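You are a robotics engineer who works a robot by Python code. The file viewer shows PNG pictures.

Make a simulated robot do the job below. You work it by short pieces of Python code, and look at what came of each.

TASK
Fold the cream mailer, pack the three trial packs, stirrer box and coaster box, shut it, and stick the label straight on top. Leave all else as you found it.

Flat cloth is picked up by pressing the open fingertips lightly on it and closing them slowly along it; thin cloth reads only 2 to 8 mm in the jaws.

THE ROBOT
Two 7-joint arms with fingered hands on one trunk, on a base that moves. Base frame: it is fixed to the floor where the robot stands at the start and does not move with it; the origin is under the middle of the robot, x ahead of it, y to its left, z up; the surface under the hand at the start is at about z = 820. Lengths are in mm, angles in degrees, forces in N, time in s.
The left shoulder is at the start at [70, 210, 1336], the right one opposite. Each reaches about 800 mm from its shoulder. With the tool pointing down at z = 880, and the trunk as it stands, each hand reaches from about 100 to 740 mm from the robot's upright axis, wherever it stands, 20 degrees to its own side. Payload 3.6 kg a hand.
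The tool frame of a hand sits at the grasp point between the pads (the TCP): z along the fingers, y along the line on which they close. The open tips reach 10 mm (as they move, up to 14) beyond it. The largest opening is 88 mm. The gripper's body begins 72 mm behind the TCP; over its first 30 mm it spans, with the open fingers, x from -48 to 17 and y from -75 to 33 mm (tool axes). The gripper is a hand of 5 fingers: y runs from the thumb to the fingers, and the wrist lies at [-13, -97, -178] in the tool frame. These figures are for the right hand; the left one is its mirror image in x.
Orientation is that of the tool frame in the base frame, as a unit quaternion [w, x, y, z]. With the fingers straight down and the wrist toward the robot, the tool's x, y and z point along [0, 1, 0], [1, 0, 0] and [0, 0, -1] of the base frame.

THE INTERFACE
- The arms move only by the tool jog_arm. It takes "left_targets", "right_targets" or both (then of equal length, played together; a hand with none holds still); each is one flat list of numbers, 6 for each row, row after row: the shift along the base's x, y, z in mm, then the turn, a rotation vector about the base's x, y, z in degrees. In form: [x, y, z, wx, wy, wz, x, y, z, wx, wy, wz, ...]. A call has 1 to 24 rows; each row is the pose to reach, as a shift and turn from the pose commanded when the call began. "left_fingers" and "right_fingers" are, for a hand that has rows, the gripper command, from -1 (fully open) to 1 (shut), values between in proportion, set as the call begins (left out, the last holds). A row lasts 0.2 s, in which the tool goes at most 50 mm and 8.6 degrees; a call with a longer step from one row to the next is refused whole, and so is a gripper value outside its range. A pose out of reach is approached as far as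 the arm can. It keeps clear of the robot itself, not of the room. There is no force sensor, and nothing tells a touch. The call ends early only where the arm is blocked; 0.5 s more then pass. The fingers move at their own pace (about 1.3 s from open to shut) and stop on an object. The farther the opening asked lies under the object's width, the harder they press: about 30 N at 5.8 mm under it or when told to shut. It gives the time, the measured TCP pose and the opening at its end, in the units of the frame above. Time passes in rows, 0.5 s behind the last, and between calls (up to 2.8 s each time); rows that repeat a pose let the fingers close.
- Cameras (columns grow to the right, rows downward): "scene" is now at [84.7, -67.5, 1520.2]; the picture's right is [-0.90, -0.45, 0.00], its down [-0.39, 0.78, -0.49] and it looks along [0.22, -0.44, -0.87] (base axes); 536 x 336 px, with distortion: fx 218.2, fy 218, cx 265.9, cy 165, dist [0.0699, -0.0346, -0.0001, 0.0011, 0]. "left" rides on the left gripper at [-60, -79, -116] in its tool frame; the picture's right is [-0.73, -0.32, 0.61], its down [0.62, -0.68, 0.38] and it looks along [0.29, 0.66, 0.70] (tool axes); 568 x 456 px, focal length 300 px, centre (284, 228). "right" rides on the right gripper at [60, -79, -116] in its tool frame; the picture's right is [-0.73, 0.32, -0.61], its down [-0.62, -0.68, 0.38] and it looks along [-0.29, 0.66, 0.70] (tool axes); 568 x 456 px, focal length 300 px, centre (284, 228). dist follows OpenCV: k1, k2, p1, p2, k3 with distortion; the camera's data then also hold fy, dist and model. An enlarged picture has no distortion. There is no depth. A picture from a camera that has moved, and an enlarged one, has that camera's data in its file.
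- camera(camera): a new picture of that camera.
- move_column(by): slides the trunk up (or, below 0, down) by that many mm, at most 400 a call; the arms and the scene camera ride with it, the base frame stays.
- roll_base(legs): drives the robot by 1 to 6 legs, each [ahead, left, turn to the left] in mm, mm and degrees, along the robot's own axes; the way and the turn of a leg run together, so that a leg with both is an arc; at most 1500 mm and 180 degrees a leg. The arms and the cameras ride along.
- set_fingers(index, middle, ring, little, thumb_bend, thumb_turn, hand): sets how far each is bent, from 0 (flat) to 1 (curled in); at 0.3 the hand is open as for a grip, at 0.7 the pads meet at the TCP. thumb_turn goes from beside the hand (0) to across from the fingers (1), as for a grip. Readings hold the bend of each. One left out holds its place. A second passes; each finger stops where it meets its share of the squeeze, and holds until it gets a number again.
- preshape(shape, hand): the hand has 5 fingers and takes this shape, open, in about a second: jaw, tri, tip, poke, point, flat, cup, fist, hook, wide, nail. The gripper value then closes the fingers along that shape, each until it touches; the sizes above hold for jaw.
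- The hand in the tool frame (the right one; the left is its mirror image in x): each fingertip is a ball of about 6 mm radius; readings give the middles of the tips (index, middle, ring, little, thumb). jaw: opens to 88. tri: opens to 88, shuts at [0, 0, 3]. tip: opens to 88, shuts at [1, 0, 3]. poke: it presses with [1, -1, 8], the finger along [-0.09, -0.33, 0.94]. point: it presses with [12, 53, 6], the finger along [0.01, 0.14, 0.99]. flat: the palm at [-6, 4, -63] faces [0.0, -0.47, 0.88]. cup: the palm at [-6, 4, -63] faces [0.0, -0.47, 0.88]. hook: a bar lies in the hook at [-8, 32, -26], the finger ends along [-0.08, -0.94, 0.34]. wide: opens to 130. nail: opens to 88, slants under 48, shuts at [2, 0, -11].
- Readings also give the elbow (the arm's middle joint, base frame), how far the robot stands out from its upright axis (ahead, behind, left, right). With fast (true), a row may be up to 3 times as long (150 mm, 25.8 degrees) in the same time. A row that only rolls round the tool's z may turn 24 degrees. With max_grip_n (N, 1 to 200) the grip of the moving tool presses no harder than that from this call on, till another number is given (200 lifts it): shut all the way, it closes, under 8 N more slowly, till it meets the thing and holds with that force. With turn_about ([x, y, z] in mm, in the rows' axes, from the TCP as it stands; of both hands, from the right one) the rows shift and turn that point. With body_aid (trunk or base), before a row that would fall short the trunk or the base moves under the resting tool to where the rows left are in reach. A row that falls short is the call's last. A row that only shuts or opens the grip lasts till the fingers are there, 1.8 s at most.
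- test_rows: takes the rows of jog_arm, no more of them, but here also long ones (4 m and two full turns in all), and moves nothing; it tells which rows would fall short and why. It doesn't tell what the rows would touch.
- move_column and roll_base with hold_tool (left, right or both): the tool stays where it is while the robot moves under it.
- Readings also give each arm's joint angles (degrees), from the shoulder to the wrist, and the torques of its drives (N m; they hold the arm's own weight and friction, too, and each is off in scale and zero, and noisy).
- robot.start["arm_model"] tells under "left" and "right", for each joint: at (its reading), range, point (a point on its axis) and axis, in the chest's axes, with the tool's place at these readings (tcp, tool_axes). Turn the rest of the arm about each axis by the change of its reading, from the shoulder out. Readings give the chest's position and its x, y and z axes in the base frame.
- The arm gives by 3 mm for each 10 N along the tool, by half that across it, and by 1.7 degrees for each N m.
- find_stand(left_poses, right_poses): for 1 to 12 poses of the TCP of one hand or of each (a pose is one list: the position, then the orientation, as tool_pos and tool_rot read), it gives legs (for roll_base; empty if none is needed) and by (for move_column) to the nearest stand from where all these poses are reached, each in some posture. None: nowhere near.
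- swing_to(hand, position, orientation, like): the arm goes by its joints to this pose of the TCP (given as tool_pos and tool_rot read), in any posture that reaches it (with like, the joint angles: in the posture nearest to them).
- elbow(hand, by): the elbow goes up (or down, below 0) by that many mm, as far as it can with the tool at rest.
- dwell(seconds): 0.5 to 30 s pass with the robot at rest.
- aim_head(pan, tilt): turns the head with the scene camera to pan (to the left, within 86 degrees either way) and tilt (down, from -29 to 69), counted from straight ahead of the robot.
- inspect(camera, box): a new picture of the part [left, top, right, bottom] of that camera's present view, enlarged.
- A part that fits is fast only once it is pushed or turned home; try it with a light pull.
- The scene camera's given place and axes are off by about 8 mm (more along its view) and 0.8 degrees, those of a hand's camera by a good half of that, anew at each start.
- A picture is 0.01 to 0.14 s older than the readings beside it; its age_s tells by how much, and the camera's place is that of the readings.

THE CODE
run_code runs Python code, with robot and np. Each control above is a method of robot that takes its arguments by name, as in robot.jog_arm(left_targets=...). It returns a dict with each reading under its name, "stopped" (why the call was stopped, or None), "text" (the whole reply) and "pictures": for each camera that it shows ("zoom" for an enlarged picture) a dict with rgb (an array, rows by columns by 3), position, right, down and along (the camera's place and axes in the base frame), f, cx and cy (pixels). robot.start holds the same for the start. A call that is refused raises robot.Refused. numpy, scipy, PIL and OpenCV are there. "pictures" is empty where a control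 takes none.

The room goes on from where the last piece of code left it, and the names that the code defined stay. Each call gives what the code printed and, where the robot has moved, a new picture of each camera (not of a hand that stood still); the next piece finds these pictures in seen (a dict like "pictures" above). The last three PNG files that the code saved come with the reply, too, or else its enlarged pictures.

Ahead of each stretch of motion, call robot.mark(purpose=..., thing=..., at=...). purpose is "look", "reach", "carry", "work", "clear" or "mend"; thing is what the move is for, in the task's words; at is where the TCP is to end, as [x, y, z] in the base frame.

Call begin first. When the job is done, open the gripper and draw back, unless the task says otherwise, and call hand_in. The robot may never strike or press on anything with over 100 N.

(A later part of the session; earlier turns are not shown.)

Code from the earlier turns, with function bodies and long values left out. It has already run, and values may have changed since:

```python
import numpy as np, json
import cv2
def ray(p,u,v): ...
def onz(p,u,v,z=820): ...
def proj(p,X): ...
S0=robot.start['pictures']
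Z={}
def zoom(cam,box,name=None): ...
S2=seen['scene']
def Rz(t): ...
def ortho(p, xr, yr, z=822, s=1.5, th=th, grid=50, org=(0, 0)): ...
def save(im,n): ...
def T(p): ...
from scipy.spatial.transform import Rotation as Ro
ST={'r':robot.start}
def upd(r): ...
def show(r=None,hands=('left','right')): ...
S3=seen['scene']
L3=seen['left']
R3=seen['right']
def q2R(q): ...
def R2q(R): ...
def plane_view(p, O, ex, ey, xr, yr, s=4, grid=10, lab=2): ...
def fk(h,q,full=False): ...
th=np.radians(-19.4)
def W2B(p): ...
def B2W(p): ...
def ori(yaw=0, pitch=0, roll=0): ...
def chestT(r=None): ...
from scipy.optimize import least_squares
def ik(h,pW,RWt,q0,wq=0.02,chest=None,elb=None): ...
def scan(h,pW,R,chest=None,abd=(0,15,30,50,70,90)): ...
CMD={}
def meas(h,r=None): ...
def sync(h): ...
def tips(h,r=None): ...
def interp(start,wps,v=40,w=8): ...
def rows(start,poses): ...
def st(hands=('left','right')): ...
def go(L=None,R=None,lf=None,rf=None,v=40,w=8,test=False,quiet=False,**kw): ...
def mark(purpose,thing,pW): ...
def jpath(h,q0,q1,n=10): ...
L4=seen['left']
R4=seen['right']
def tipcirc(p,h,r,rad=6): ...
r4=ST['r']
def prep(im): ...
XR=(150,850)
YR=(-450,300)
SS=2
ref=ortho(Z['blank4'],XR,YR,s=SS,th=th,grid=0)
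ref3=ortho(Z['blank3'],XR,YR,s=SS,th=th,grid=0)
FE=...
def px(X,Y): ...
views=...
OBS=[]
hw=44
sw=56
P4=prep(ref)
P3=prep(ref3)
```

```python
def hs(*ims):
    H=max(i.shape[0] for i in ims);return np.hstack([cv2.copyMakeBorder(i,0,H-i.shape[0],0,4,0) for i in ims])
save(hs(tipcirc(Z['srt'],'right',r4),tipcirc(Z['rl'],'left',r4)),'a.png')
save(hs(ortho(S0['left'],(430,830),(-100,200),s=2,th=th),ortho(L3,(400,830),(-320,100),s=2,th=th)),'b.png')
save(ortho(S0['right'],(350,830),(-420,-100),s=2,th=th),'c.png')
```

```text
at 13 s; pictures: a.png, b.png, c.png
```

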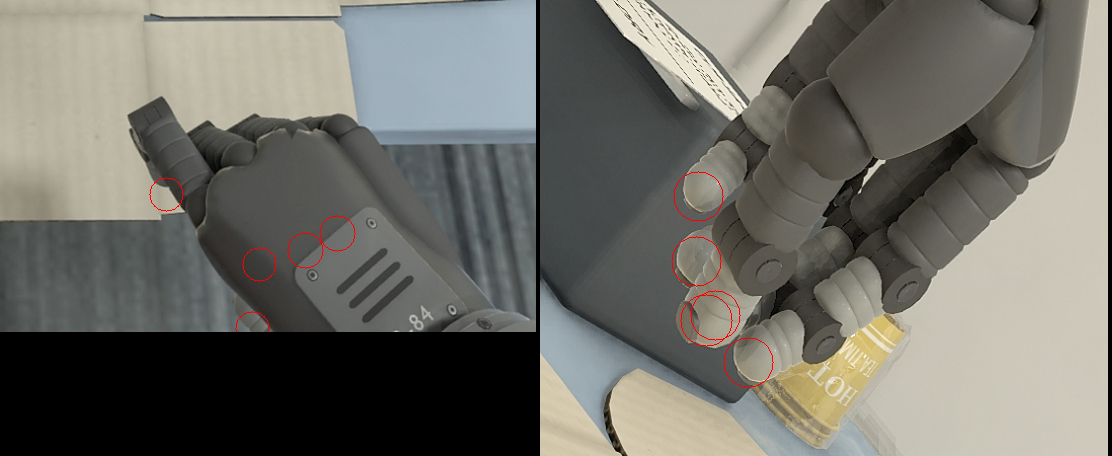

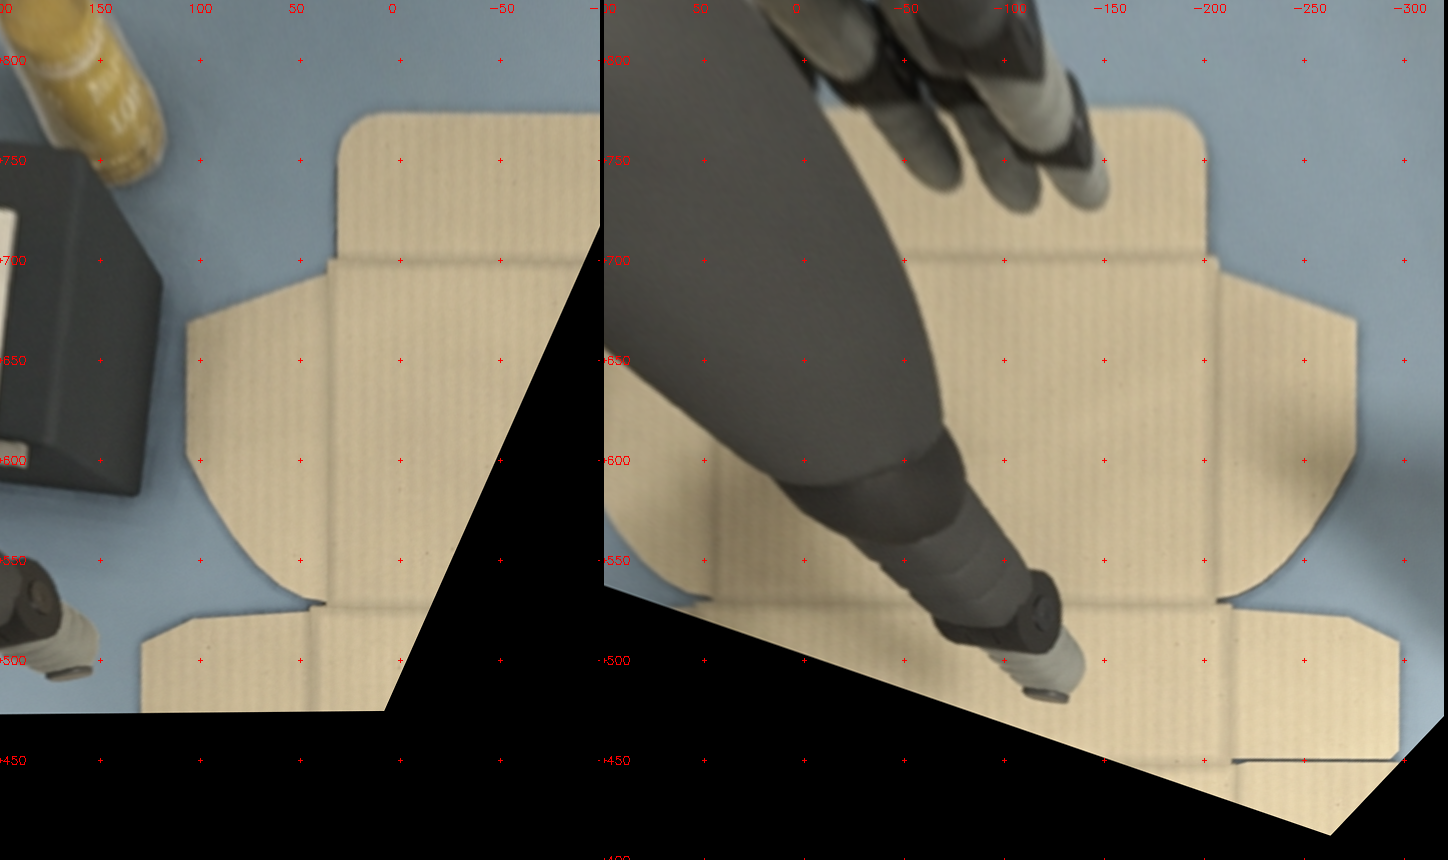

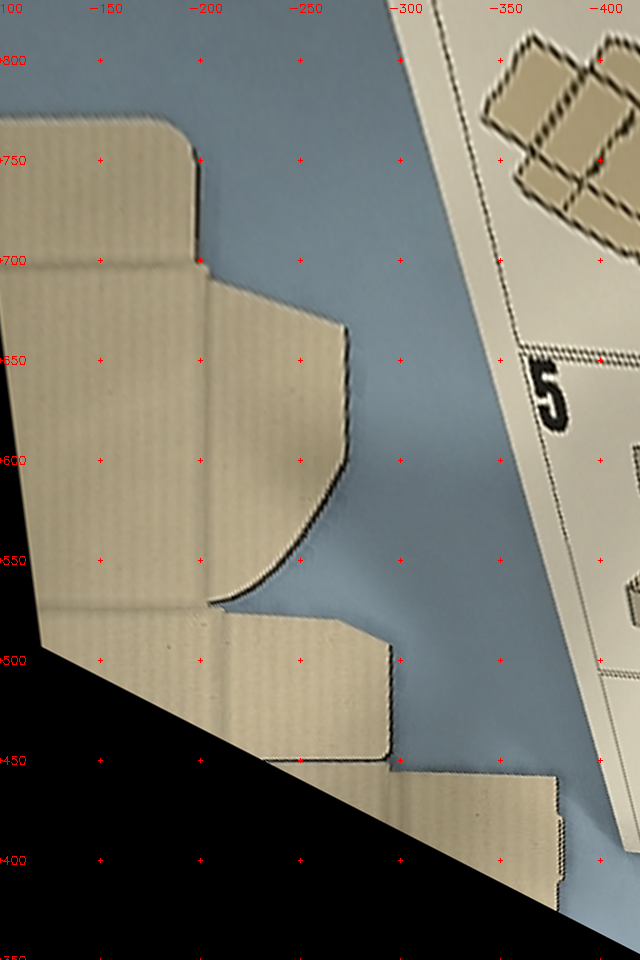

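```python
guess={'L0':(-23,-9),'L3':(-22,0),'L4':(-18,-4),'R0':(-23,3),'R4':(-8,-2)}
have={(a,b) for a,b,_ in OBS};hw=30;sw=14
for vn,(gx,gy) in guess.items():
    p=views[vn][1];o=ortho(p,XR,YR,s=SS,th=th,grid=0);po=prep(o);line=[]
    for fn,(X,Y) in FE.items():
        if (vn,fn) in have or fn=='sLf':continue
        R_=P3 if fn in('slLf','cBL','eBL','cFR','eFR','earL','nL') else P4
        if fn in('earL','nL'):continue
        c,r_=[int(round(a)) for a in px(X,Y)];c2,r2=[int(round(a)) for a in px(X+gx,Y+gy)]
        if np.percentile(o[r2-hw:r2+hw,c2-hw:c2+hw].max(2),15)<90: continue
        m=cv2.matchTemplate(po[r2-hw-sw:r2+hw+sw,c2-hw-sw:c2+hw+sw],R_[r_-hw:r_+hw,c-hw:c+hw],cv2.TM_CCOEFF_NORMED);_,mx,_,(j,i)=cv2.minMaxLoc(m)
        if mx>0.6 and 0<i<m.shape[0]-1 and 0<j<m.shape[1]-1:
            Xo=XR[1]-(r2-sw+i)/SS;Yo=YR[1]-(c2-sw+j)/SS
            OBS.append((vn,fn,proj(p,W2B((Xo,Yo,822)))[0]));line.append('%s(%.0f,%.0f)'%(fn,Xo-X,Yo-Y))
    print(vn,' '.join(line))
def tipB(r,h,i): return np.array(r[h+'_tool_pos'])+q2R(r[h+'_tool_rot'])@np.array(r[h+'_fingertips'][i])
TOB=[('left',Z['lt4'],tipB(r4,'left',0),(307,166)),('left',Z['lt4'],tipB(r4,'left',1),(203,240)),('left',Z['lt4'],tipB(r4,'left',4),(330,338)),
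('right',Z['rt4a'],tipB(r4,'right',0),(205,272)),('right',Z['rt4b'],tipB(r4,'right',4),(282,152)),
('right',Z['t2'],tipB(robot.start,'right',0),(124,218)),('right',Z['t2'],tipB(robot.start,'right',1),(217,305)),('right',Z['t2'],tipB(robot.start,'right',2),(328,368)),
('right',Z['rl'],tipB(r4,'left',0),(220,356)),('right',Z['rl'],tipB(r4,'left',3),(167,187)),('right',Z['rl'],tipB(r4,'left',2),(160,258)),
('scene',Z['srt'],tipB(r4,'right',0),(165,170))]
def corr(p,x):
    A=np.array([p['right'],p['down'],p['along']],float).T
    U,_,Vt=np.linalg.svd(A);A=U@Vt
    A2=A@Ro.from_rotvec(np.radians(x[3:6])).as_matrix()
    q=dict(p);q['position']=np.array(p['position'])+A@x[:3];q['right'],q['down'],q['along']=A2.T;return q
fns=list(FE);cams=['scene','left','right'];vns=list(views)
def unpack(x): return {c:x[6*i:6*i+6] for i,c in enumerate(cams)},x[18],x[19:19+2*len(fns)].reshape(-1,2),x[19+2*len(fns):].reshape(-1,6)
def res(x,det=False):
    C,z0,F,V=unpack(x);e=[]
    pc={vn:corr(views[vn][1],C[views[vn][0]]+V[i]) for i,vn in enumerate(vns)}
    for vn,fn,uv in OBS:
        p=pc[vn];X=W2B((*F[fns.index(fn)],z0));d=(X-p['position'])@p['along']
        e+=list((proj(p,X)[0]-uv)*d/p['f']/0.6)
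    n=len(e)
    for cam,p,X,uv in TOB:
        p=corr(p,C[cam]);d=(X-p['position'])@p['along'];e+=list((proj(p,X)[0]-uv)*d/p['f']/1.0)
    if det: print('feat rms',np.sqrt(np.mean(np.square(e[:n])))*.6,'tips',np.round(e[n:],1))
    e+=list(C['scene']/[5,5,8,.5,.5,.5])+list(C['left']/[3.5,3.5,5,.35,.35,.35])+list(C['right']/[3.5,3.5,5,.35,.35,.35])+[(z0-822)/6]
    e+=list((V/[.7,.7,.7,.1,.1,.1]).ravel())+list(((F-np.array([FE[f] for f in fns]))/200).ravel())
    return np.array(e)
x0=np.r_[np.zeros(18),822,np.array([FE[f] for f in fns],float).ravel(),np.zeros(6*len(vns))]
s=least_squares(res,x0,loss='soft_l1',f_scale=1.5,max_nfev=25);res(s.x,True)
CAL,z0,F,V=unpack(s.x)
cov=np.linalg.inv(s.jac.T@s.jac);sd=np.sqrt(np.diag(cov))
print({k:v.round(2) for k,v in CAL.items()},'z0',z0,sd[18],'sdF',sd[19:21])
for f,a in zip(fns,F): print(f,a.round(1),(a-FE[f]).round(1))
```

```text
L0 
L3 
L4 eBL(-16,-3)
R0 eBR(-22,4) sRf(-22,4) nR(-22,2) wR1(-26,4) tcR(-28,4)
R4 slLn(-11,0) cFL(-9,0) cFR(-6,-5) eFL(-10,1) eBL(-9,-0) sRf(-3,-6) tcL(-11,0)
feat rms 0.4995449270242335 tips [ 4.3  4.4  3.2  5.7  2.8  5.3 -2.4  1.1 -2.7  2.1  0.7 -0.9  0.8 -1.
  1.  -0.4 -2.1  0.1 -2.1 -0.1 -0.7 -1.   1.1  5.2]
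{'scene': array([ 0.53,  1.03, -0.21, -0.17, -0.09,  0.13]), 'left': array([-1.82, -3.23, 11.98,  0.73, -0.48, -0.55]), 'right': array([-2.9 , -2.66,  8.93, -0.09,  0.3 ,  0.23])} z0 819.5558756171723 1.333356786966905 sdF [1.72511124 1.50406716]
slLn [331.3  50.3] [-1.7  0.3]
slLf [426.   49.5] [-1.  -0.5]
slRn [ 331.3 -209.2] [-1.7 -0.2]
slRf [ 425.5 -209.4] [-1.5 -0.4]
notch [213.2 -80. ] [-1.8  0. ]
cFL [288.6  55.3] [-1.4  0.3]
cFR [ 288.3 -214.5] [-1.7 -0.5]
cBL [468.8  54.9] [-1.2 -0.1]
cBR [ 468.2 -214.3] [-1.8 -0.3]
eFL [288.8 136.4] [-1.2  0.4]
eFR [ 288.2 -297.5] [-1.8 -0.5]
eBL [469.  135.1] [-1.  -0.9]
eBR [ 467.9 -297.5] [-2.1 -0.5]
sRf [ 460.9 -381.6] [-2.1 -0.6]
sRn [ 294.  -381.6] [-2.  -0.6]
sLn [294.5 220.7] [-1.5  0.7]
sLf [463. 220.] [0. 0.]
earR [ 535.  -285.5] [-2.  -0.5]
earL [537. 125.] [0. 0.]
nR [ 547.5 -210.8] [-1.5 -0.8]
nL [549.  50.] [0. 0.]
wR1 [ 691.3 -276.6] [-1.7 -0.6]
wL1 [691.3 116.3] [-1.7  0.3]
tR [ 720.2 -205.8] [-1.8 -0.8]
tL [720.1  43.4] [-1.9 -0.6]
tcR [ 791.9 -195.8] [-1.1 -0.8]
tcL [792.2  34.8] [-0.8 -0.2]
earFL [224.6 128.4] [-1.4  0.4]
at 13 s; pictures: none, as the robot has not moved
```

```python
keep=[v for v in vns if v not in('S_b','S_0','S_2')]
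OBS_all=OBS;OBS=[o for o in OBS_all if o[0] in keep];vns=keep
x0=np.r_[np.zeros(18),822,np.array([FE[f] for f in fns],float).ravel(),np.zeros(6*len(vns))]
s=least_squares(res,x0,loss='soft_l1',f_scale=2.5,max_nfev=60,x_scale='jac');res(s.x,True)
CAL,z0,F,V=unpack(s.x)
cov=np.linalg.inv(s.jac.T@s.jac);sd=np.sqrt(np.diag(cov))
print(s.cost,s.nfev,{k:v.round(2) for k,v in CAL.items()},'z0',z0,sd[18],'sdF',sd[19:21]);print(V.round(2))
for f,a in zip(fns,F): print(f,a.round(1),(a-FE[f]).round(1))
```

```text
feat rms 0.21099871147806556 tips [ 0.7 -0.7  0.1  0.4 -0.7 -0.4 -1.8  0.9 -1.7  1.1  1.5 -0.8  1.4 -1.2
  1.4 -0.6 -1.2  0.6 -1.2  0.7  0.2 -0.4 -0.3 -0.4]
27.316157312276502 20 {'scene': array([ 1.82,  2.79,  8.47, -0.79,  0.05,  0.2 ]), 'left': array([ 1.45, -1.44,  5.63, -0.11, -0.22,  0.14]), 'right': array([-3.63, -2.89,  6.17, -0.17,  0.23,  0.31])} z0 824.7731153114577 1.0542036851818686 sdF [0.94053576 1.08945825]
[[ 0.13  0.11 -0.06 -0.04  0.02  0.02]
 [ 0.07  0.14  0.01 -0.04  0.01 -0.02]
 [-0.17  0.09  0.18 -0.02 -0.03 -0.  ]
 [ 0.21  0.33  0.38 -0.07  0.03  0.  ]
 [ 0.   -0.13 -0.55  0.05 -0.02  0.01]
 [ 0.54 -0.21  0.06  0.04  0.06  0.04]
 [-0.12 -0.05  0.2  -0.01  0.06  0.04]]
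slLn [320.4  44.9] [-12.6  -5.1]
slLf [413.   43.8] [-14.   -6.2]
slRn [ 319.8 -209. ] [-13.2   0. ]
slRf [ 411.4 -209.2] [-15.6  -0.2]
notch [205.1 -82.2] [-9.9 -2.2]
cFL [279.   49.8] [-11.   -5.2]
cFR [ 278.1 -214.2] [-11.9  -0.2]
cBL [454.2  48.4] [-15.8  -6.6]
cBR [ 452.9 -214. ] [-17.1  -0. ]
eFL [279.4 129.2] [-10.6  -6.8]
eFR [ 277.7 -295.2] [-12.3   1.8]
eBL [454.8 127.4] [-15.2  -8.6]
eBR [ 452.3 -294.9] [-17.7   2.1]
sRf [ 445.2 -377. ] [-17.8   4. ]
sRn [ 283.1 -377.4] [-12.9   3.6]
sLn [285.4 211.5] [-10.6  -8.5]
sLf [463. 220.] [0. 0.]
earR [ 517.4 -283.4] [-19.6   1.6]
earL [537. 125.] [0. 0.]
nR [ 529.5 -210.6] [-19.5  -0.6]
nL [549.  50.] [0. 0.]
wR1 [ 667.8 -274.5] [-25.2   1.5]
wL1 [669.1 106.6] [-23.9  -9.4]
tR [ 695.8 -205.7] [-26.2  -0.7]
tL [696.7  36.1] [-25.3  -7.9]
tcR [ 764.2 -196. ] [-28.8  -1. ]
tcL [764.4  27.4] [-28.6  -7.6]
earFL [216.8 121.8] [-9.2 -6.2]
at 13 s; pictures: none, as the robot has not moved
```

```python
def cal(p,cam): return corr(p,CAL[cam])
def zc(cam,box,name=None):
    p=cal(zoom(cam,box),cam)
    if name: Z[name]=p
    return p
def pic(cam):
    return cal(robot.camera(camera=cam)['pictures'][cam],cam)
# is the head camera's error fixed in the room?
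pc=cal(Z['blank4'],'scene');A0=np.array([Z['blank4'][k] for k in('right','down','along')]).T;A1=np.array([pc[k] for k in('right','down','along')]).T
dTs=pc['position']-Z['blank4']['position'];dRs=Ro.from_matrix(A1@A0.T);print(dTs,np.degrees(dRs.as_rotvec()))
def calw(p):
    q=dict(p);q['position']=p['position']+dTs
    for k in('right','down','along'): q[k]=dRs.apply(p[k])
    return q
for vn in('S_b','S_0','S_2'):
    for nm,f in(('world',calw),('cam',lambda p:cal(p,'scene'))):
        print(vn,nm,np.mean([B2W(onz(f(views[vn][1]),*uv,z0))[:2]-F[fns.index(fn)] for v,fn,uv in OBS_all if v==vn],0).round(1))
mark('reach','cream mailer',(420,-15,831))
upd(robot.elbow(hand='left',by=-100));sync('left');sync('right');st()
go(L=[((420,-15,845),ori(0,0),25),((420,-15,831),None,5)])
print(tips('left').round(1),ST['r']['left_joint torques'])
```

```text
[ 1.79462925 -2.57230175 -8.5484262 ] [ 0.33558463  0.72410048 -0.19616602]
S_b world [1.3 0.3]
S_b cam [1.3 0.4]
S_0 world [ 2.2 -3.4]
S_0 cam [3.8 1.9]
S_2 world [-3.3 -1.6]
S_2 cam [1.6 1.9]
t 14.3 stopped None
left W [438.1  -9.4 893. ] off [0. 0. 0.] [0. 0. 0.] w 3.7 jaw q [ 19  27 -50 103   3 -71  54] elb [ 143.  221. 1076.]
right W [ 190.  -216.6  882.9] off [0. 0. 0.] [0. 0. 0.] w 40.2 nail q [ -3  59 -79 126 123  42 -93] elb [  30. -571. 1151.]
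t 16.0 stopped None
left W [420.6 -15.7 832.3] off [ 0.6 -0.7  1.3] [-0.2 -0.1  0.3] w 3.9 jaw q [ 15  25 -52  95  -4 -62  58] elb [ 125.  206. 1061.]
right W [ 189.9 -216.6  882.7] off [-0.1 -0.  -0.2] [ 0.1 -0.   0.2] w 40.2 nail q [ -3  59 -79 126 123  42 -93] elb [  29. -571. 1153.]
[[428.5 -21.3 828.2]
 [428.1  -6.6 828.9]
 [429.5   7.7 832.7]
 [431.3  20.4 841.9]
 [411.6 -16.  830. ]] [4.78, 2.5, -0.97, 2.52, 0.14, -0.06, 0.02]
at 16 s; pictures: scene, left
```

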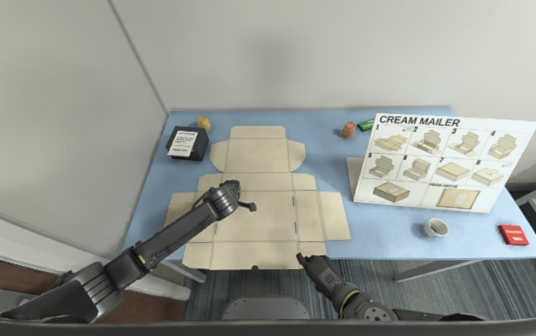

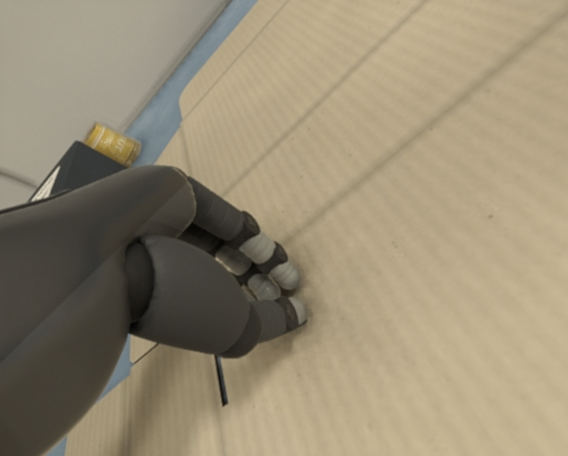

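```python
def at(h,i,X,R,*a):
    # TCP waypoint that puts fingertip i at X
    return (np.array(X,float)-R@np.array(ST['r'][h+'_fingertips'][i]),R,*a)
Rf=ori(35,25)
def fw(phi,r=66,off=7,Y=-150):
    a=np.radians(phi);return (278.5-r*np.cos(a)-off*np.sin(a),Y,822+r*np.sin(a)-off*np.cos(a))
mark('reach','front wall of the mailer',at('right',4,(212,-150,810),Rf)[0])
go(L=[((420,-15,827.5),None,2)],R=[at('right',4,(178,-160,820),Rf,25),at('right',4,(188,-150,810),Rf,15),at('right',4,(212,-150,810),Rf,12)])
mark('work','front wall of the mailer',at('right',4,fw(115),Rf)[0])
go(R=[at('right',4,fw(a),Rf,15) for a in range(10,120,10)]+[at('right',4,fw(115),Rf)])
print(tips('right').round(1),ST['r']['right_fingertips'])
F115=zc('scene',[190,200,350,300]);
```

```text
t 19.1 stopped None
left W [420.8 -15.8 831.9] off [ 0.8 -0.8  4.4] [-0.4 -0.1  0.1] w 5.9 jaw q [ 15  24 -52  94  -4 -62  58] elb [ 123.  204. 1062.]
right W [ 234.7 -131.6  815.8] off [-1.5  1.7  4.2] [-0.1 -0.1  0.2] w 39.7 nail q [  2  37 -78 103 117  38 -89] elb [  43. -486. 1074.]
t 22.4 stopped None
left W [423.6 -16.7 833.7] off [ 3.6 -1.7  6.2] [-0.5 -0.5  0.2] w 6.1 jaw q [ 15  24 -52  94  -4 -62  58] elb [ 123.  202. 1061.]
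right W [ 324.2 -131.6  888.7] off [-0.5  3.3  3.6] [ 0.  -0.1  0.3] w 40.9 nail q [  16   40  -77  113  145   39 -106] elb [ 106. -498. 1097.]
[[ 338.  -120.5  909.2]
 [ 312.1 -147.8  923.5]
 [ 315.3 -163.1  928.3]
 [ 319.4 -173.4  933. ]
 [ 298.1 -143.8  888.5]] [[1.0, 24.7, -11.1], [-6.2, -2.7, -39.7], [-20.6, -6.3, -46.7], [-31.4, -6.7, -52.0], [5.1, -25.8, -11.9]]
at 22 s; pictures: scene, right, 053_zoom.png
```

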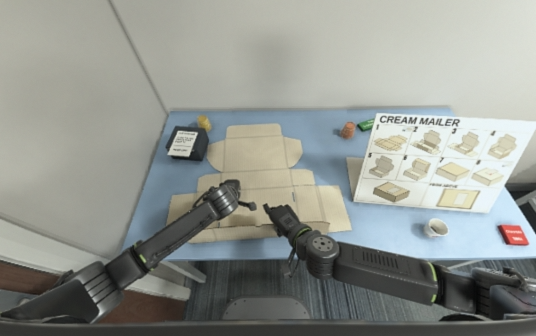

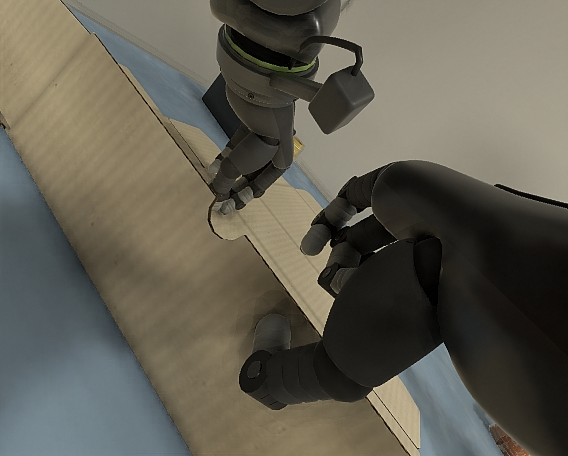

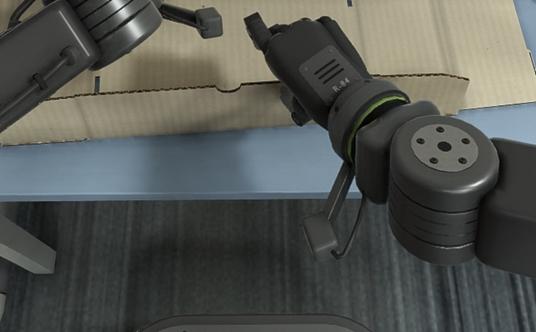

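```python
print(ST['r']['text'])
p=zc('scene',[150,115,365,280],'b5')
save(ortho(p,(190,830),(-420,260),z=822.5,s=1.6,th=th),'o1.png')
R5=cal(seen['right'],'right');L5=pic('left');save(L5['rgb'],'l.png')
```

```text
t: 22.4
left_tool_pos: [394.0, -156.5, 833.7]
left_tool_rot: [0.006, 0.815, 0.579, -0.001]
left_width: 6.1
left_shape: jaw
left_bend: [0.69, 0.68, 0.68, 0.67, 0.66, 1.0]
left_fingertips: [[-5.0, 7.2, 3.4], [9.1, 7.6, 3.4], [23.3, 9.0, -0.5], [36.0, 10.9, -9.7], [-0.1, -7.9, 1.9]]
left_joint angles: [14.8, 24.3, -51.5, 94.1, -4.0, -61.5, 58.0]
left_joint torques: [-0.76, 4.75, -3.04, -1.02, 0.97, -1.57, -0.18]
left_elbow: [182.8, 149.3, 1061.3]
right_tool_pos: [262.1, -231.8, 888.7]
right_tool_rot: [0.131, 0.588, 0.779, 0.173]
right_width: 40.9
right_shape: nail
right_bend: [0.6, 0.93, 0.95, 0.96, 0.41, 1.0]
right_fingertips: [[1.0, 24.7, -11.1], [-6.2, -2.7, -39.7], [-20.6, -6.3, -46.7], [-31.4, -6.7, -52.0], [5.1, -25.8, -11.9]]
right_joint angles: [16.3, 40.5, -77.2, 113.4, 144.6, 39.2, -105.9]
right_joint torques: [8.57, 3.77, 4.75, 3.83, -0.8, 0.46, -0.03]
right_elbow: [-65.0, -504.8, 1096.6]
right joints allow a turn about the tool's z of: [90.0, -260.0]
trunk travel left (down, up): [-872.0, 68.0]
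robot x, y, heading: [-81.0, -89.1, -19.6]
stands out: [504.0, 267.0, 391.0, 455.0]
chest position: [-74.9, -94.1, 1336.7]
chest axes: [[0.9424, -0.3345, -0.0002], [0.3345, 0.9424, 0.0006], [0.0, -0.0006, 1.0]]
head pan, tilt: [-0.1, 55.0]
at 22 s; pictures: o1.png, l.png
```

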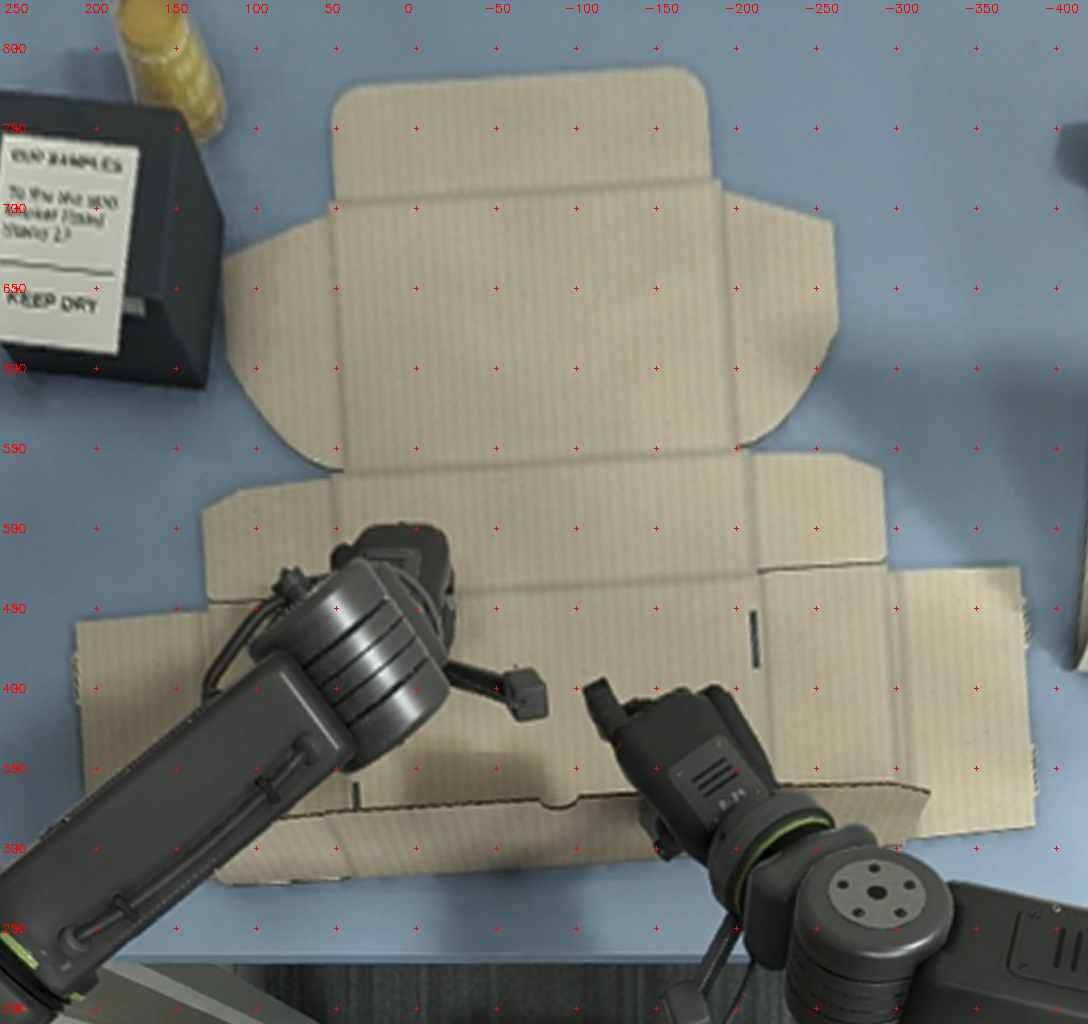

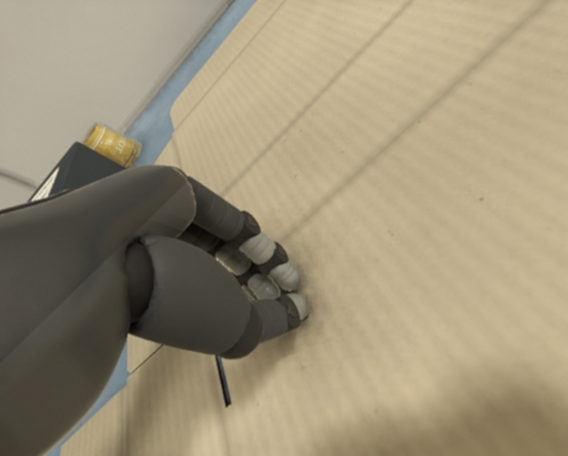

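```python
FREE=[('left',robot.start),('right',robot.start),('left',r4),('right',r4)]
def greg(h,q):
    P,Q,pts,ax=fk(h,q,True)
    sx=1 if h=='right' else -1
    pm=[(pts[1]+pts[3])/2,pts[3],(pts[3]+pts[5])/2,pts[5],P+Q@np.array([-10*sx,-45,-110])];first=[3,3,4,5,7]
    A=np.zeros((7,5))
    for k,(m,n) in enumerate(zip(pm,first)):
        for j in range(n): A[j,k]=np.cross((m-pts[j])/1000,[0,0,9.81])@ax[j]
    return A
from scipy.optimize import nnls
def fitg():
    A=np.vstack([greg(h,r[h+'_joint angles']) for h,r in FREE]);b=np.concatenate([r[h+'_joint torques'] for h,r in FREE])
    m,_=nnls(A,b);print(m.round(2),(A@m-b).reshape(-1,7).round(2));return m
GM=fitg()
def force(h,i=None,r=None):
    r=r or ST['r'];q=r[h+'_joint angles'];P,Q,pts,ax=fk(h,q,True)
    if i is not None: P=P+Q@np.array(r[h+'_fingertips'][i])
    J=np.array([np.cross(ax[j],(P-pts[j])/1000) for j in range(7)])
    d=np.array(r[h+'_joint torques'])-greg(h,q)@GM;w=1/np.array([.6,.6,.3,.3,.08,.08,.08])
    f=np.linalg.lstsq(J*w[:,None],d*w,rcond=None)[0]
    return B2W(chestT(r)[1]@f).round(1),((J@f-d)*w).round(1)   # force the hand puts on the world, W frame
print(force('left',0),force('right',4))
```

```text
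[6.28 0.   0.   0.19 0.9 ] [[ 1.13 -0.38  2.33 -0.79 -0.1   0.07 -0.08]
 [-1.32 -2.23 -0.27  1.24 -0.04 -0.11 -0.1 ]
 [ 0.85 -0.82  2.31 -0.84 -0.14  0.09 -0.07]
 [-0.49  0.25  0.34 -1.73  0.04 -0.14 -0.1 ]]
(array([-8.2,  2.4, -9.6]), array([-1.4, -0.7,  4.3, -0.3,  2. ,  0.3, -1.1])) (array([ 3.2, -2.9,  4.1]), array([-2.2,  1.9, -0.2, -1.2, -2.6, -1.8, -0.7]))
at 22 s; pictures: none, as the robot has not moved
```

```python
mark('clear','front wall of the mailer',CMD['right'][0]+[-48,0,-3])
go(R=[(CMD['right'][0]+[-48,0,-3],None,12)])
print(tips('right').round(1),ST['r']['right_fingertips'])
p=zc('scene',[150,150,365,280],'b6')
save(ortho(p,(190,600),(-420,260),z=822.5,s=1.6,th=th),'o1.png')
```

```text
t 24.0 stopped None
left W [422.6 -15.4 832.7] off [ 2.6 -0.4  5.2] [-0.5 -0.5  0.2] w 4.9 jaw q [ 15  24 -52  94  -4 -62  58] elb [ 124.  204. 1062.]
right W [ 275.5 -132.1  884.9] off [-1.2  2.8  2.8] [-0.1 -0.   0.2] w 41.3 nail q [  10   42  -78  117  137   42 -104] elb [  78. -504. 1093.]
[[ 289.4 -121.   905.4]
 [ 263.4 -148.2  919.8]
 [ 266.6 -163.5  924.6]
 [ 270.7 -173.8  929.3]
 [ 248.8 -146.   884.4]] [[1.0, 24.7, -11.1], [-6.2, -2.7, -39.7], [-20.6, -6.3, -46.7], [-31.4, -6.7, -52.0], [4.0, -27.3, -12.2]]
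at 24 s; pictures: scene, right, o1.png
```

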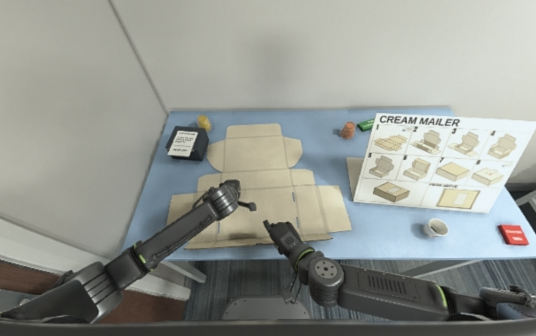

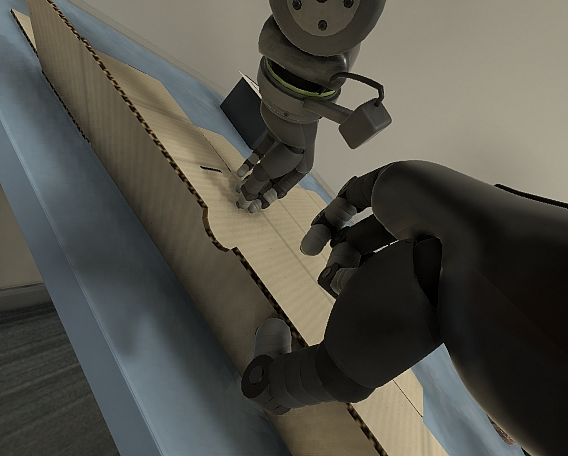

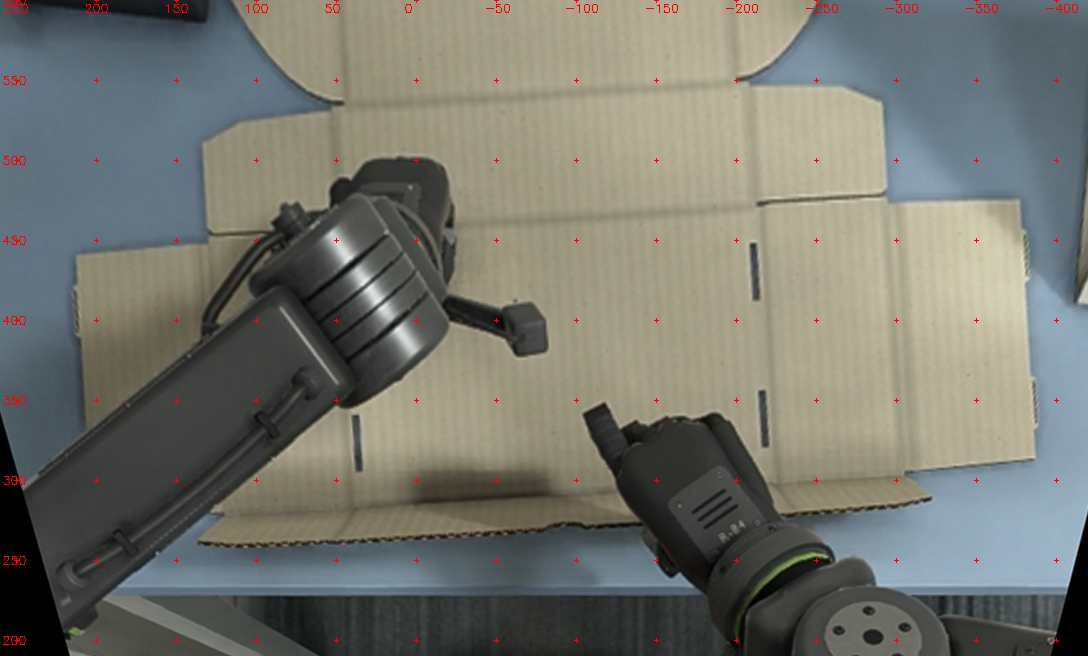

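```python
mark('clear','front wall of the mailer',CMD['right'][0]+[-38,0,-35])
go(R=[(CMD['right'][0]+[-22,0,-14],None,12),(CMD['right'][0]+[-38,0,-35],None,12)])
print(tips('right').round(1),ST['r']['right_fingertips'])
p=zc('scene',[150,150,365,280],'b7')
save(ortho(p,(190,600),(-420,260),z=822.5,s=1.6,th=th),'o1.png')
```

```text
t 25.8 stopped None
left W [422.8 -16.  833.6] off [ 2.8 -1.   6.1] [-0.4 -0.3  0.3] w 4.5 jaw q [ 15  24 -52  94  -4 -62  58] elb [ 124.  206. 1062.]
right W [ 238.4 -133.   851.7] off [-0.3  2.   4.6] [-0.1 -0.   0.4] w 40.6 nail q [  4  40 -79 112 124  41 -96] elb [  53. -501. 1087.]
[[ 252.2 -121.9  872.2]
 [ 227.  -151.2  886.1]
 [ 229.5 -164.4  891.4]
 [ 233.7 -174.7  896.1]
 [ 213.7 -148.4  851.7]] [[1.0, 24.7, -11.1], [-8.3, -3.5, -39.5], [-20.6, -6.3, -46.7], [-31.4, -6.7, -52.0], [1.7, -26.3, -12.3]]
at 26 s; pictures: scene, right, o1.png
```

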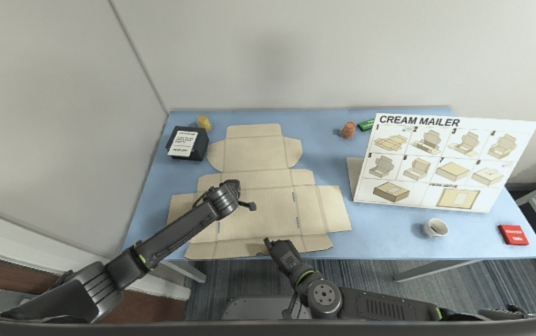

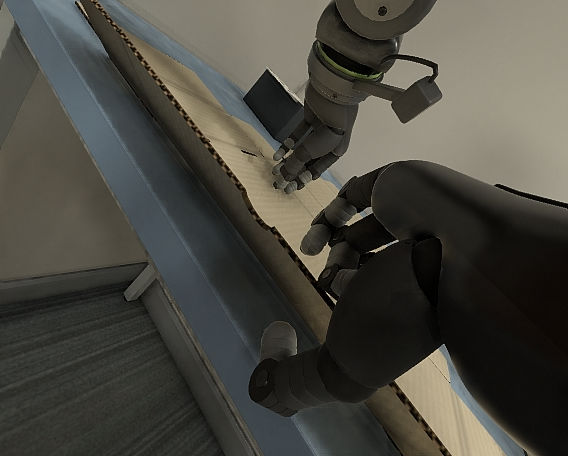

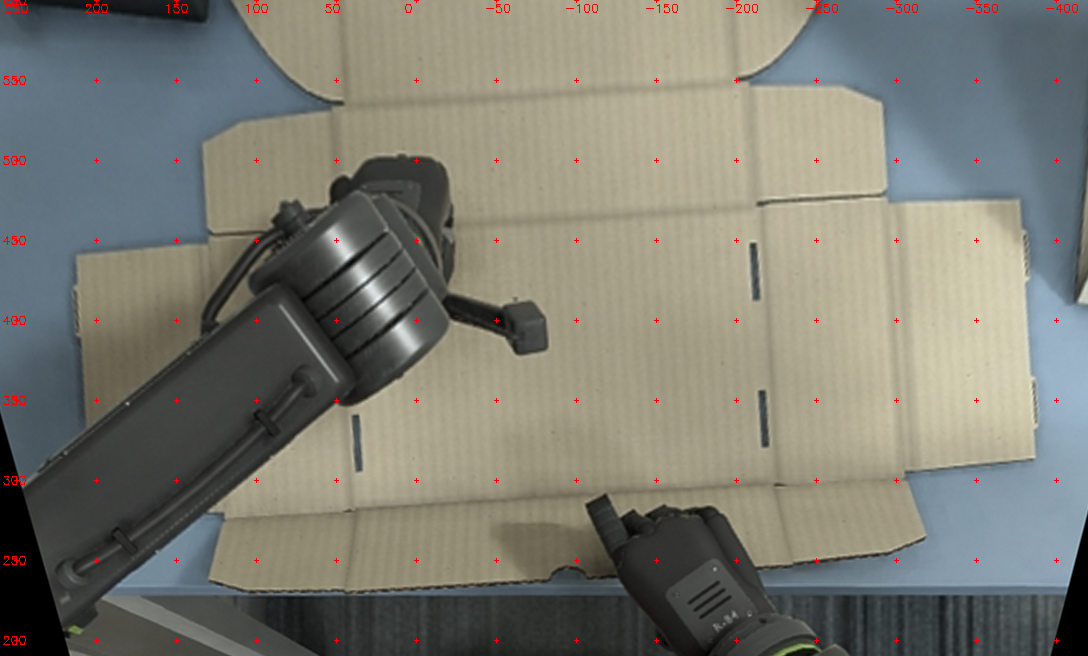

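```python
TH=np.array([0.5,-27.4,-11.3])
def atp(loc,X,R,*a): return (np.array(X,float)-R@np.array(loc,float),R,*a)
def fw(phi,r=64,off=7,Y=-150,Xc=293):
    a=np.radians(phi);return (Xc-r*np.cos(a)-off*np.sin(a),Y,820+r*np.sin(a)-off*np.cos(a))
mark('work','front wall of the mailer',atp(TH,fw(160),Rf)[0])
go(L=[((420,-15,823.5),None,2)],R=[atp(TH,fw(a),Rf,16) for a in range(40,161,12)]+[atp(TH,fw(160),Rf)]*3)
print(tips('right').round(1),ST['r']['right_fingertips'],force('left',0),force('right',4))
p=zc('scene',[150,150,365,280],'b8')
save(ortho(p,(190,600),(-420,260),z=822.5,s=1.6,th=th),'o1.png')
```

```text
t 29.4 stopped None
left W [418.1 -15.9 832.4] off [-1.9 -0.9  8.9] [-0.4 -0.7  0.3] w 6.2 jaw q [ 15  24 -52  93  -4 -61  58] elb [ 125.  203. 1060.]
right W [ 364.3 -132.3  863.5] off [-11.    1.1  13.7] [-0.4  0.6  0.2] w 39.2 nail q [  21   36  -76  102  148   32 -105] elb [ 131. -480. 1091.]
[[ 378.4 -121.1  883.8]
 [ 352.7 -149.5  899. ]
 [ 355.8 -163.5  903.5]
 [ 359.9 -173.8  908.1]
 [ 340.3 -146.4  863.9]] [[1.0, 24.7, -11.1], [-7.3, -3.1, -40.3], [-20.6, -6.3, -46.7], [-31.4, -6.7, -52.0], [2.3, -25.1, -11.8]] (array([ -6.5,   0.7, -13.4]), array([-1.3, -0.6,  3.9, -0.3,  1.8,  0.4, -1.9])) (array([ 18.4,   2.5, -28.7]), array([-2.6,  2.3,  0.3, -1.5, -3.1, -2.6, -1. ]))
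at 29 s; pictures: scene, right, left, o1.png
```

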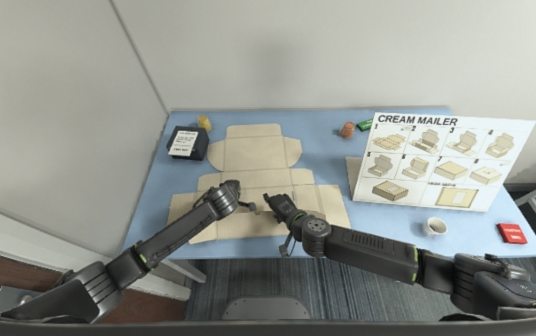

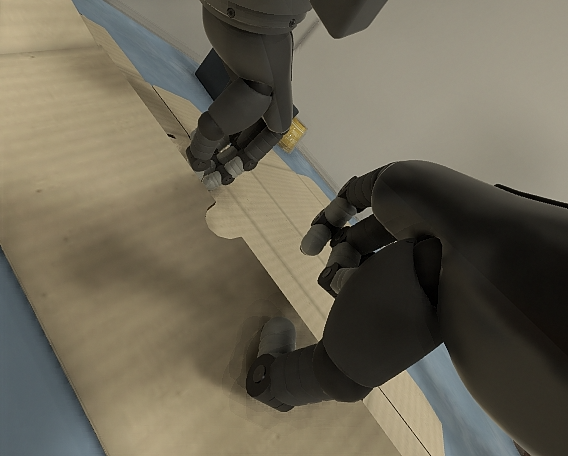

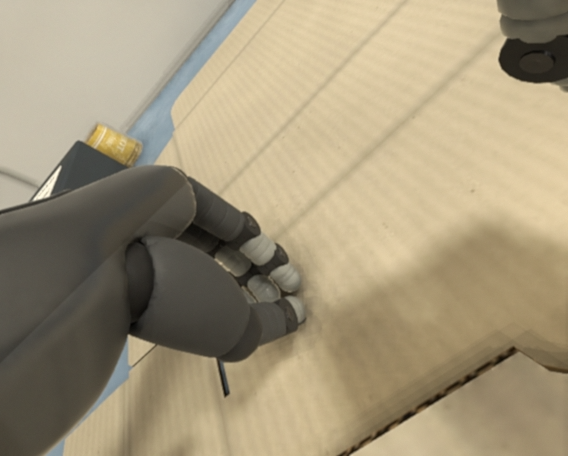

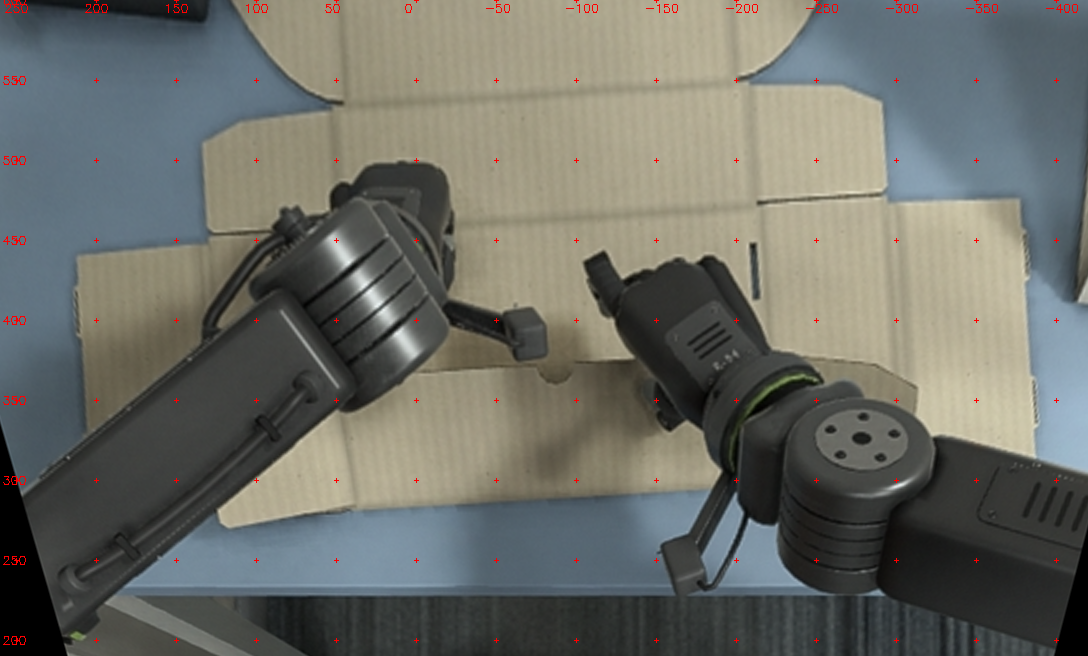

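```python
mark('clear','front wall of the mailer',atp(TH,fw(58,r=70),Rf)[0])
go(R=[atp(TH,fw(a),Rf,18) for a in (145,130,115,100,85)]+[atp(TH,fw(72,r=67),Rf,18),atp(TH,fw(58,r=70),Rf,18)])
print(tips('right').round(1),ST['r']['right_fingertips'],force('left',0),force('right',4))
p=zc('scene',[150,150,365,280],'b9')
save(ortho(p,(190,600),(-420,260),z=822.5,s=1.6,th=th),'o1.png')
```

```text
t 31.6 stopped None
left W [421.6 -16.5 832.8] off [ 1.6 -1.5  9.3] [-0.5 -0.1  0.2] w 4.8 jaw q [ 15  24 -52  94  -4 -62  58] elb [ 122.  204. 1060.]
right W [ 275.5 -129.   879.8] off [1.  4.4 2.8] [-0.1 -0.1  0.2] w 40.1 nail q [  10   41  -79  116  136   42 -103] elb [  76. -501. 1091.]
[[ 289.3 -118.   900.3]
 [ 263.4 -146.3  915. ]
 [ 266.5 -160.4  919.5]
 [ 270.6 -170.7  924.2]
 [ 251.  -145.3  878.7]] [[1.0, 24.7, -11.1], [-7.3, -3.1, -40.3], [-20.6, -6.3, -46.7], [-31.4, -6.7, -52.0], [0.8, -27.1, -11.5]] (array([ -1.9,   0.6, -19.7]), array([-1.6, -0.9,  4.7, -0.4,  2.1,  0.2, -1.1])) (array([-0.8, -0.5,  2.9]), array([-2.5,  1.6, -0.3, -1.5, -2.8, -1.5, -0.4]))
at 32 s; pictures: scene, right, o1.png
```

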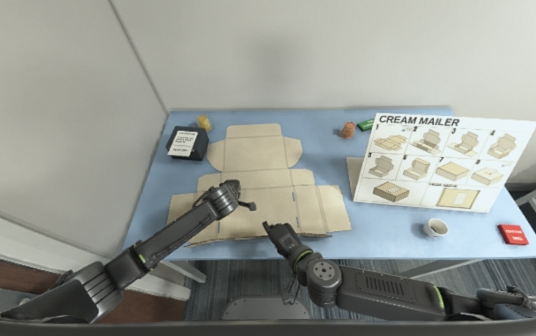

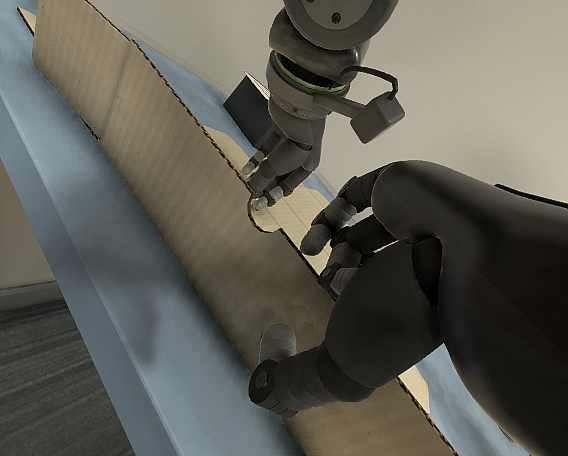

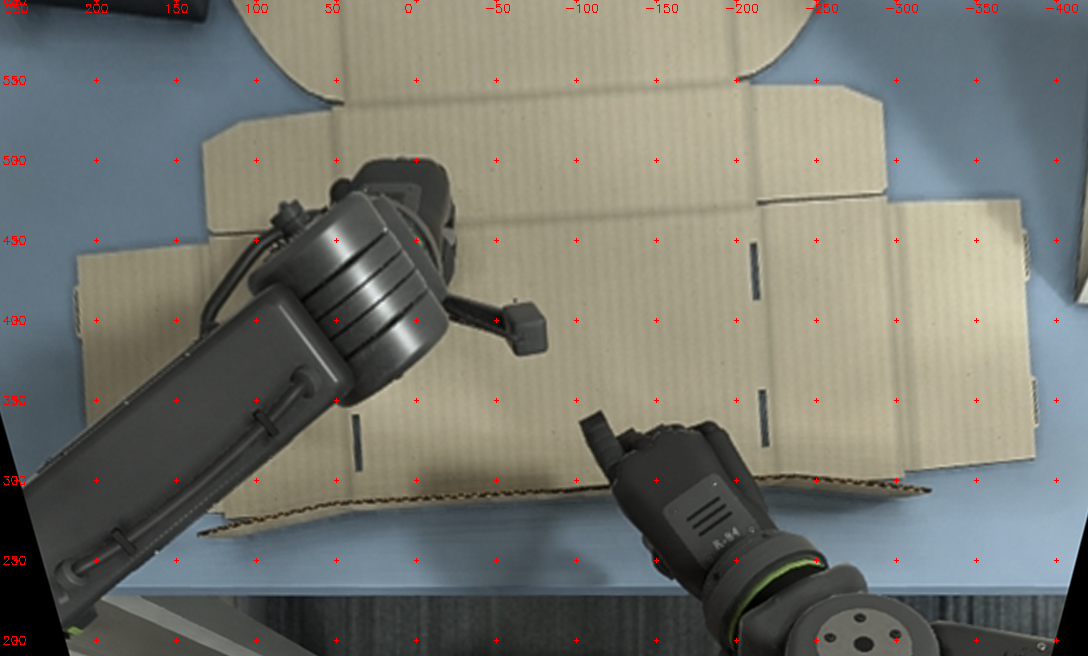

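```python
def tri(*obs):
    A=np.zeros((3,3));b=np.zeros(3);rs=[]
    for p,u,v in obs:
        o,d=ray(p,u,v);M=np.eye(3)-np.outer(d,d);A+=M;b+=M@o;rs.append((o,M))
    X=np.linalg.solve(A,b);return B2W(X).round(1),np.round([np.linalg.norm(M@(X-o)) for o,M in rs],1)
cS=lambda p:cal(p,'scene');cR=lambda p:cal(p,'right');cL=lambda p:cal(p,'left')
def wz(p,u,v,z=820.5): return B2W(onz(p,u,v,z)).round(1)
sh=cS(Z['sheet2'])
print('TL',tri((sh,87,22),(cR(S0['right']),335,35)),'BL',tri((sh,25,268),(cR(S0['right']),61,244)))
print('TR',tri((sh,529,48),(cR(R3),444,92)),'BR',tri((sh,383,296),(cR(R3),270,244)))
print('foot',wz(sh,6,145),'cup',wz(cS(S3),433,232),wz(cS(S3),438,227,880))
def hand_spheres(h,p,R,tp):
    sx=1 if h=='right' else -1;tp=np.array(tp,float)*[sx,1,1];S=[]
    def seg(a,b,ra,rb,n):
        for t in np.linspace(0,1,n): S.append((*(np.array(a)*(1-t)+np.array(b)*t),ra*(1-t)+rb*t))
    seg((-13,-97,-178),(-13,-66,-137),46,36,3);seg((-13,-55,-123),(-13,-38,-103),30,26,2)
    for x in(3,-14,-31): seg((x,-25,-93),(x,22,-66),17,13,4)
    S.append((64,-87,-125,19));seg((20,-72,-133),(55,-85,-128),8,8,3)
    def two(a,t,l1,l2,sg):
        a=np.array(a,float);d=t-a;L=min(np.linalg.norm(d),l1+l2-.01);u=d/np.linalg.norm(d)
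        n=np.cross(u,[1,0,0.])*sg;n/=np.linalg.norm(n);c=(l1*l1-l2*l2+L*L)/(2*L)
        return a+u*c+n*np.sqrt(max(l1*l1-c*c,0))
    for t,m in zip(tp[:4],[(6,28,-62),(-9,29,-63),(-23,27,-65),(-37,23,-68)]):
        k=two(m,t,38 if m[0]>-30 else 30,34 if m[0]>-30 else 29,1);seg(m,k,10,8,4);seg(k,t,8,6,5)
    k=two((0,-25,-72),tp[4],57,22,-1);seg((0,-25,-72),k,19,9,6);seg(k,tp[4],9,6.3,4)
    S=np.array(S);S[:,0]*=sx
    return np.c_[p+S[:,:3]@R.T,S[:,3]]
def draw_hand(p,h,r=None):
    r=r or ST['r'];im=np.clip((p['rgb']/255.)**0.7*255,0,255).astype(np.uint8)
    for *X,rad in hand_spheres(h,*meas(h,r),r[h+'_fingertips']):
        X=W2B(X);d=(X-p['position'])@p['along']
        if d>20: cv2.circle(im,tuple(int(a) for a in proj(p,X)[0]),int(p['f']*rad/d),(255,0,0),1)
    return im
a=zc('right',[190,0,440,230]);b=zc('scene',[190,170,350,310])
save(hs(draw_hand(a,'left'),draw_hand(b,'right')),'a.png')
```

```text
TL (array([ 561.3, -426.4, 1083.9]), array([0.8, 0.8])) BL (array([ 408. , -411.1,  828.4]), array([0.3, 0.3]))
TR (array([ 519.1, -845.6, 1084.6]), array([1.1, 1.1])) BR (array([ 366.9, -825.3,  829.7]), array([0.4, 0.4]))
foot [ 598.9 -430.6  820.5] cup [ 310.  -635.1  820.5] [ 306.  -611.2  880. ]
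at 32 s; pictures: a.png
```

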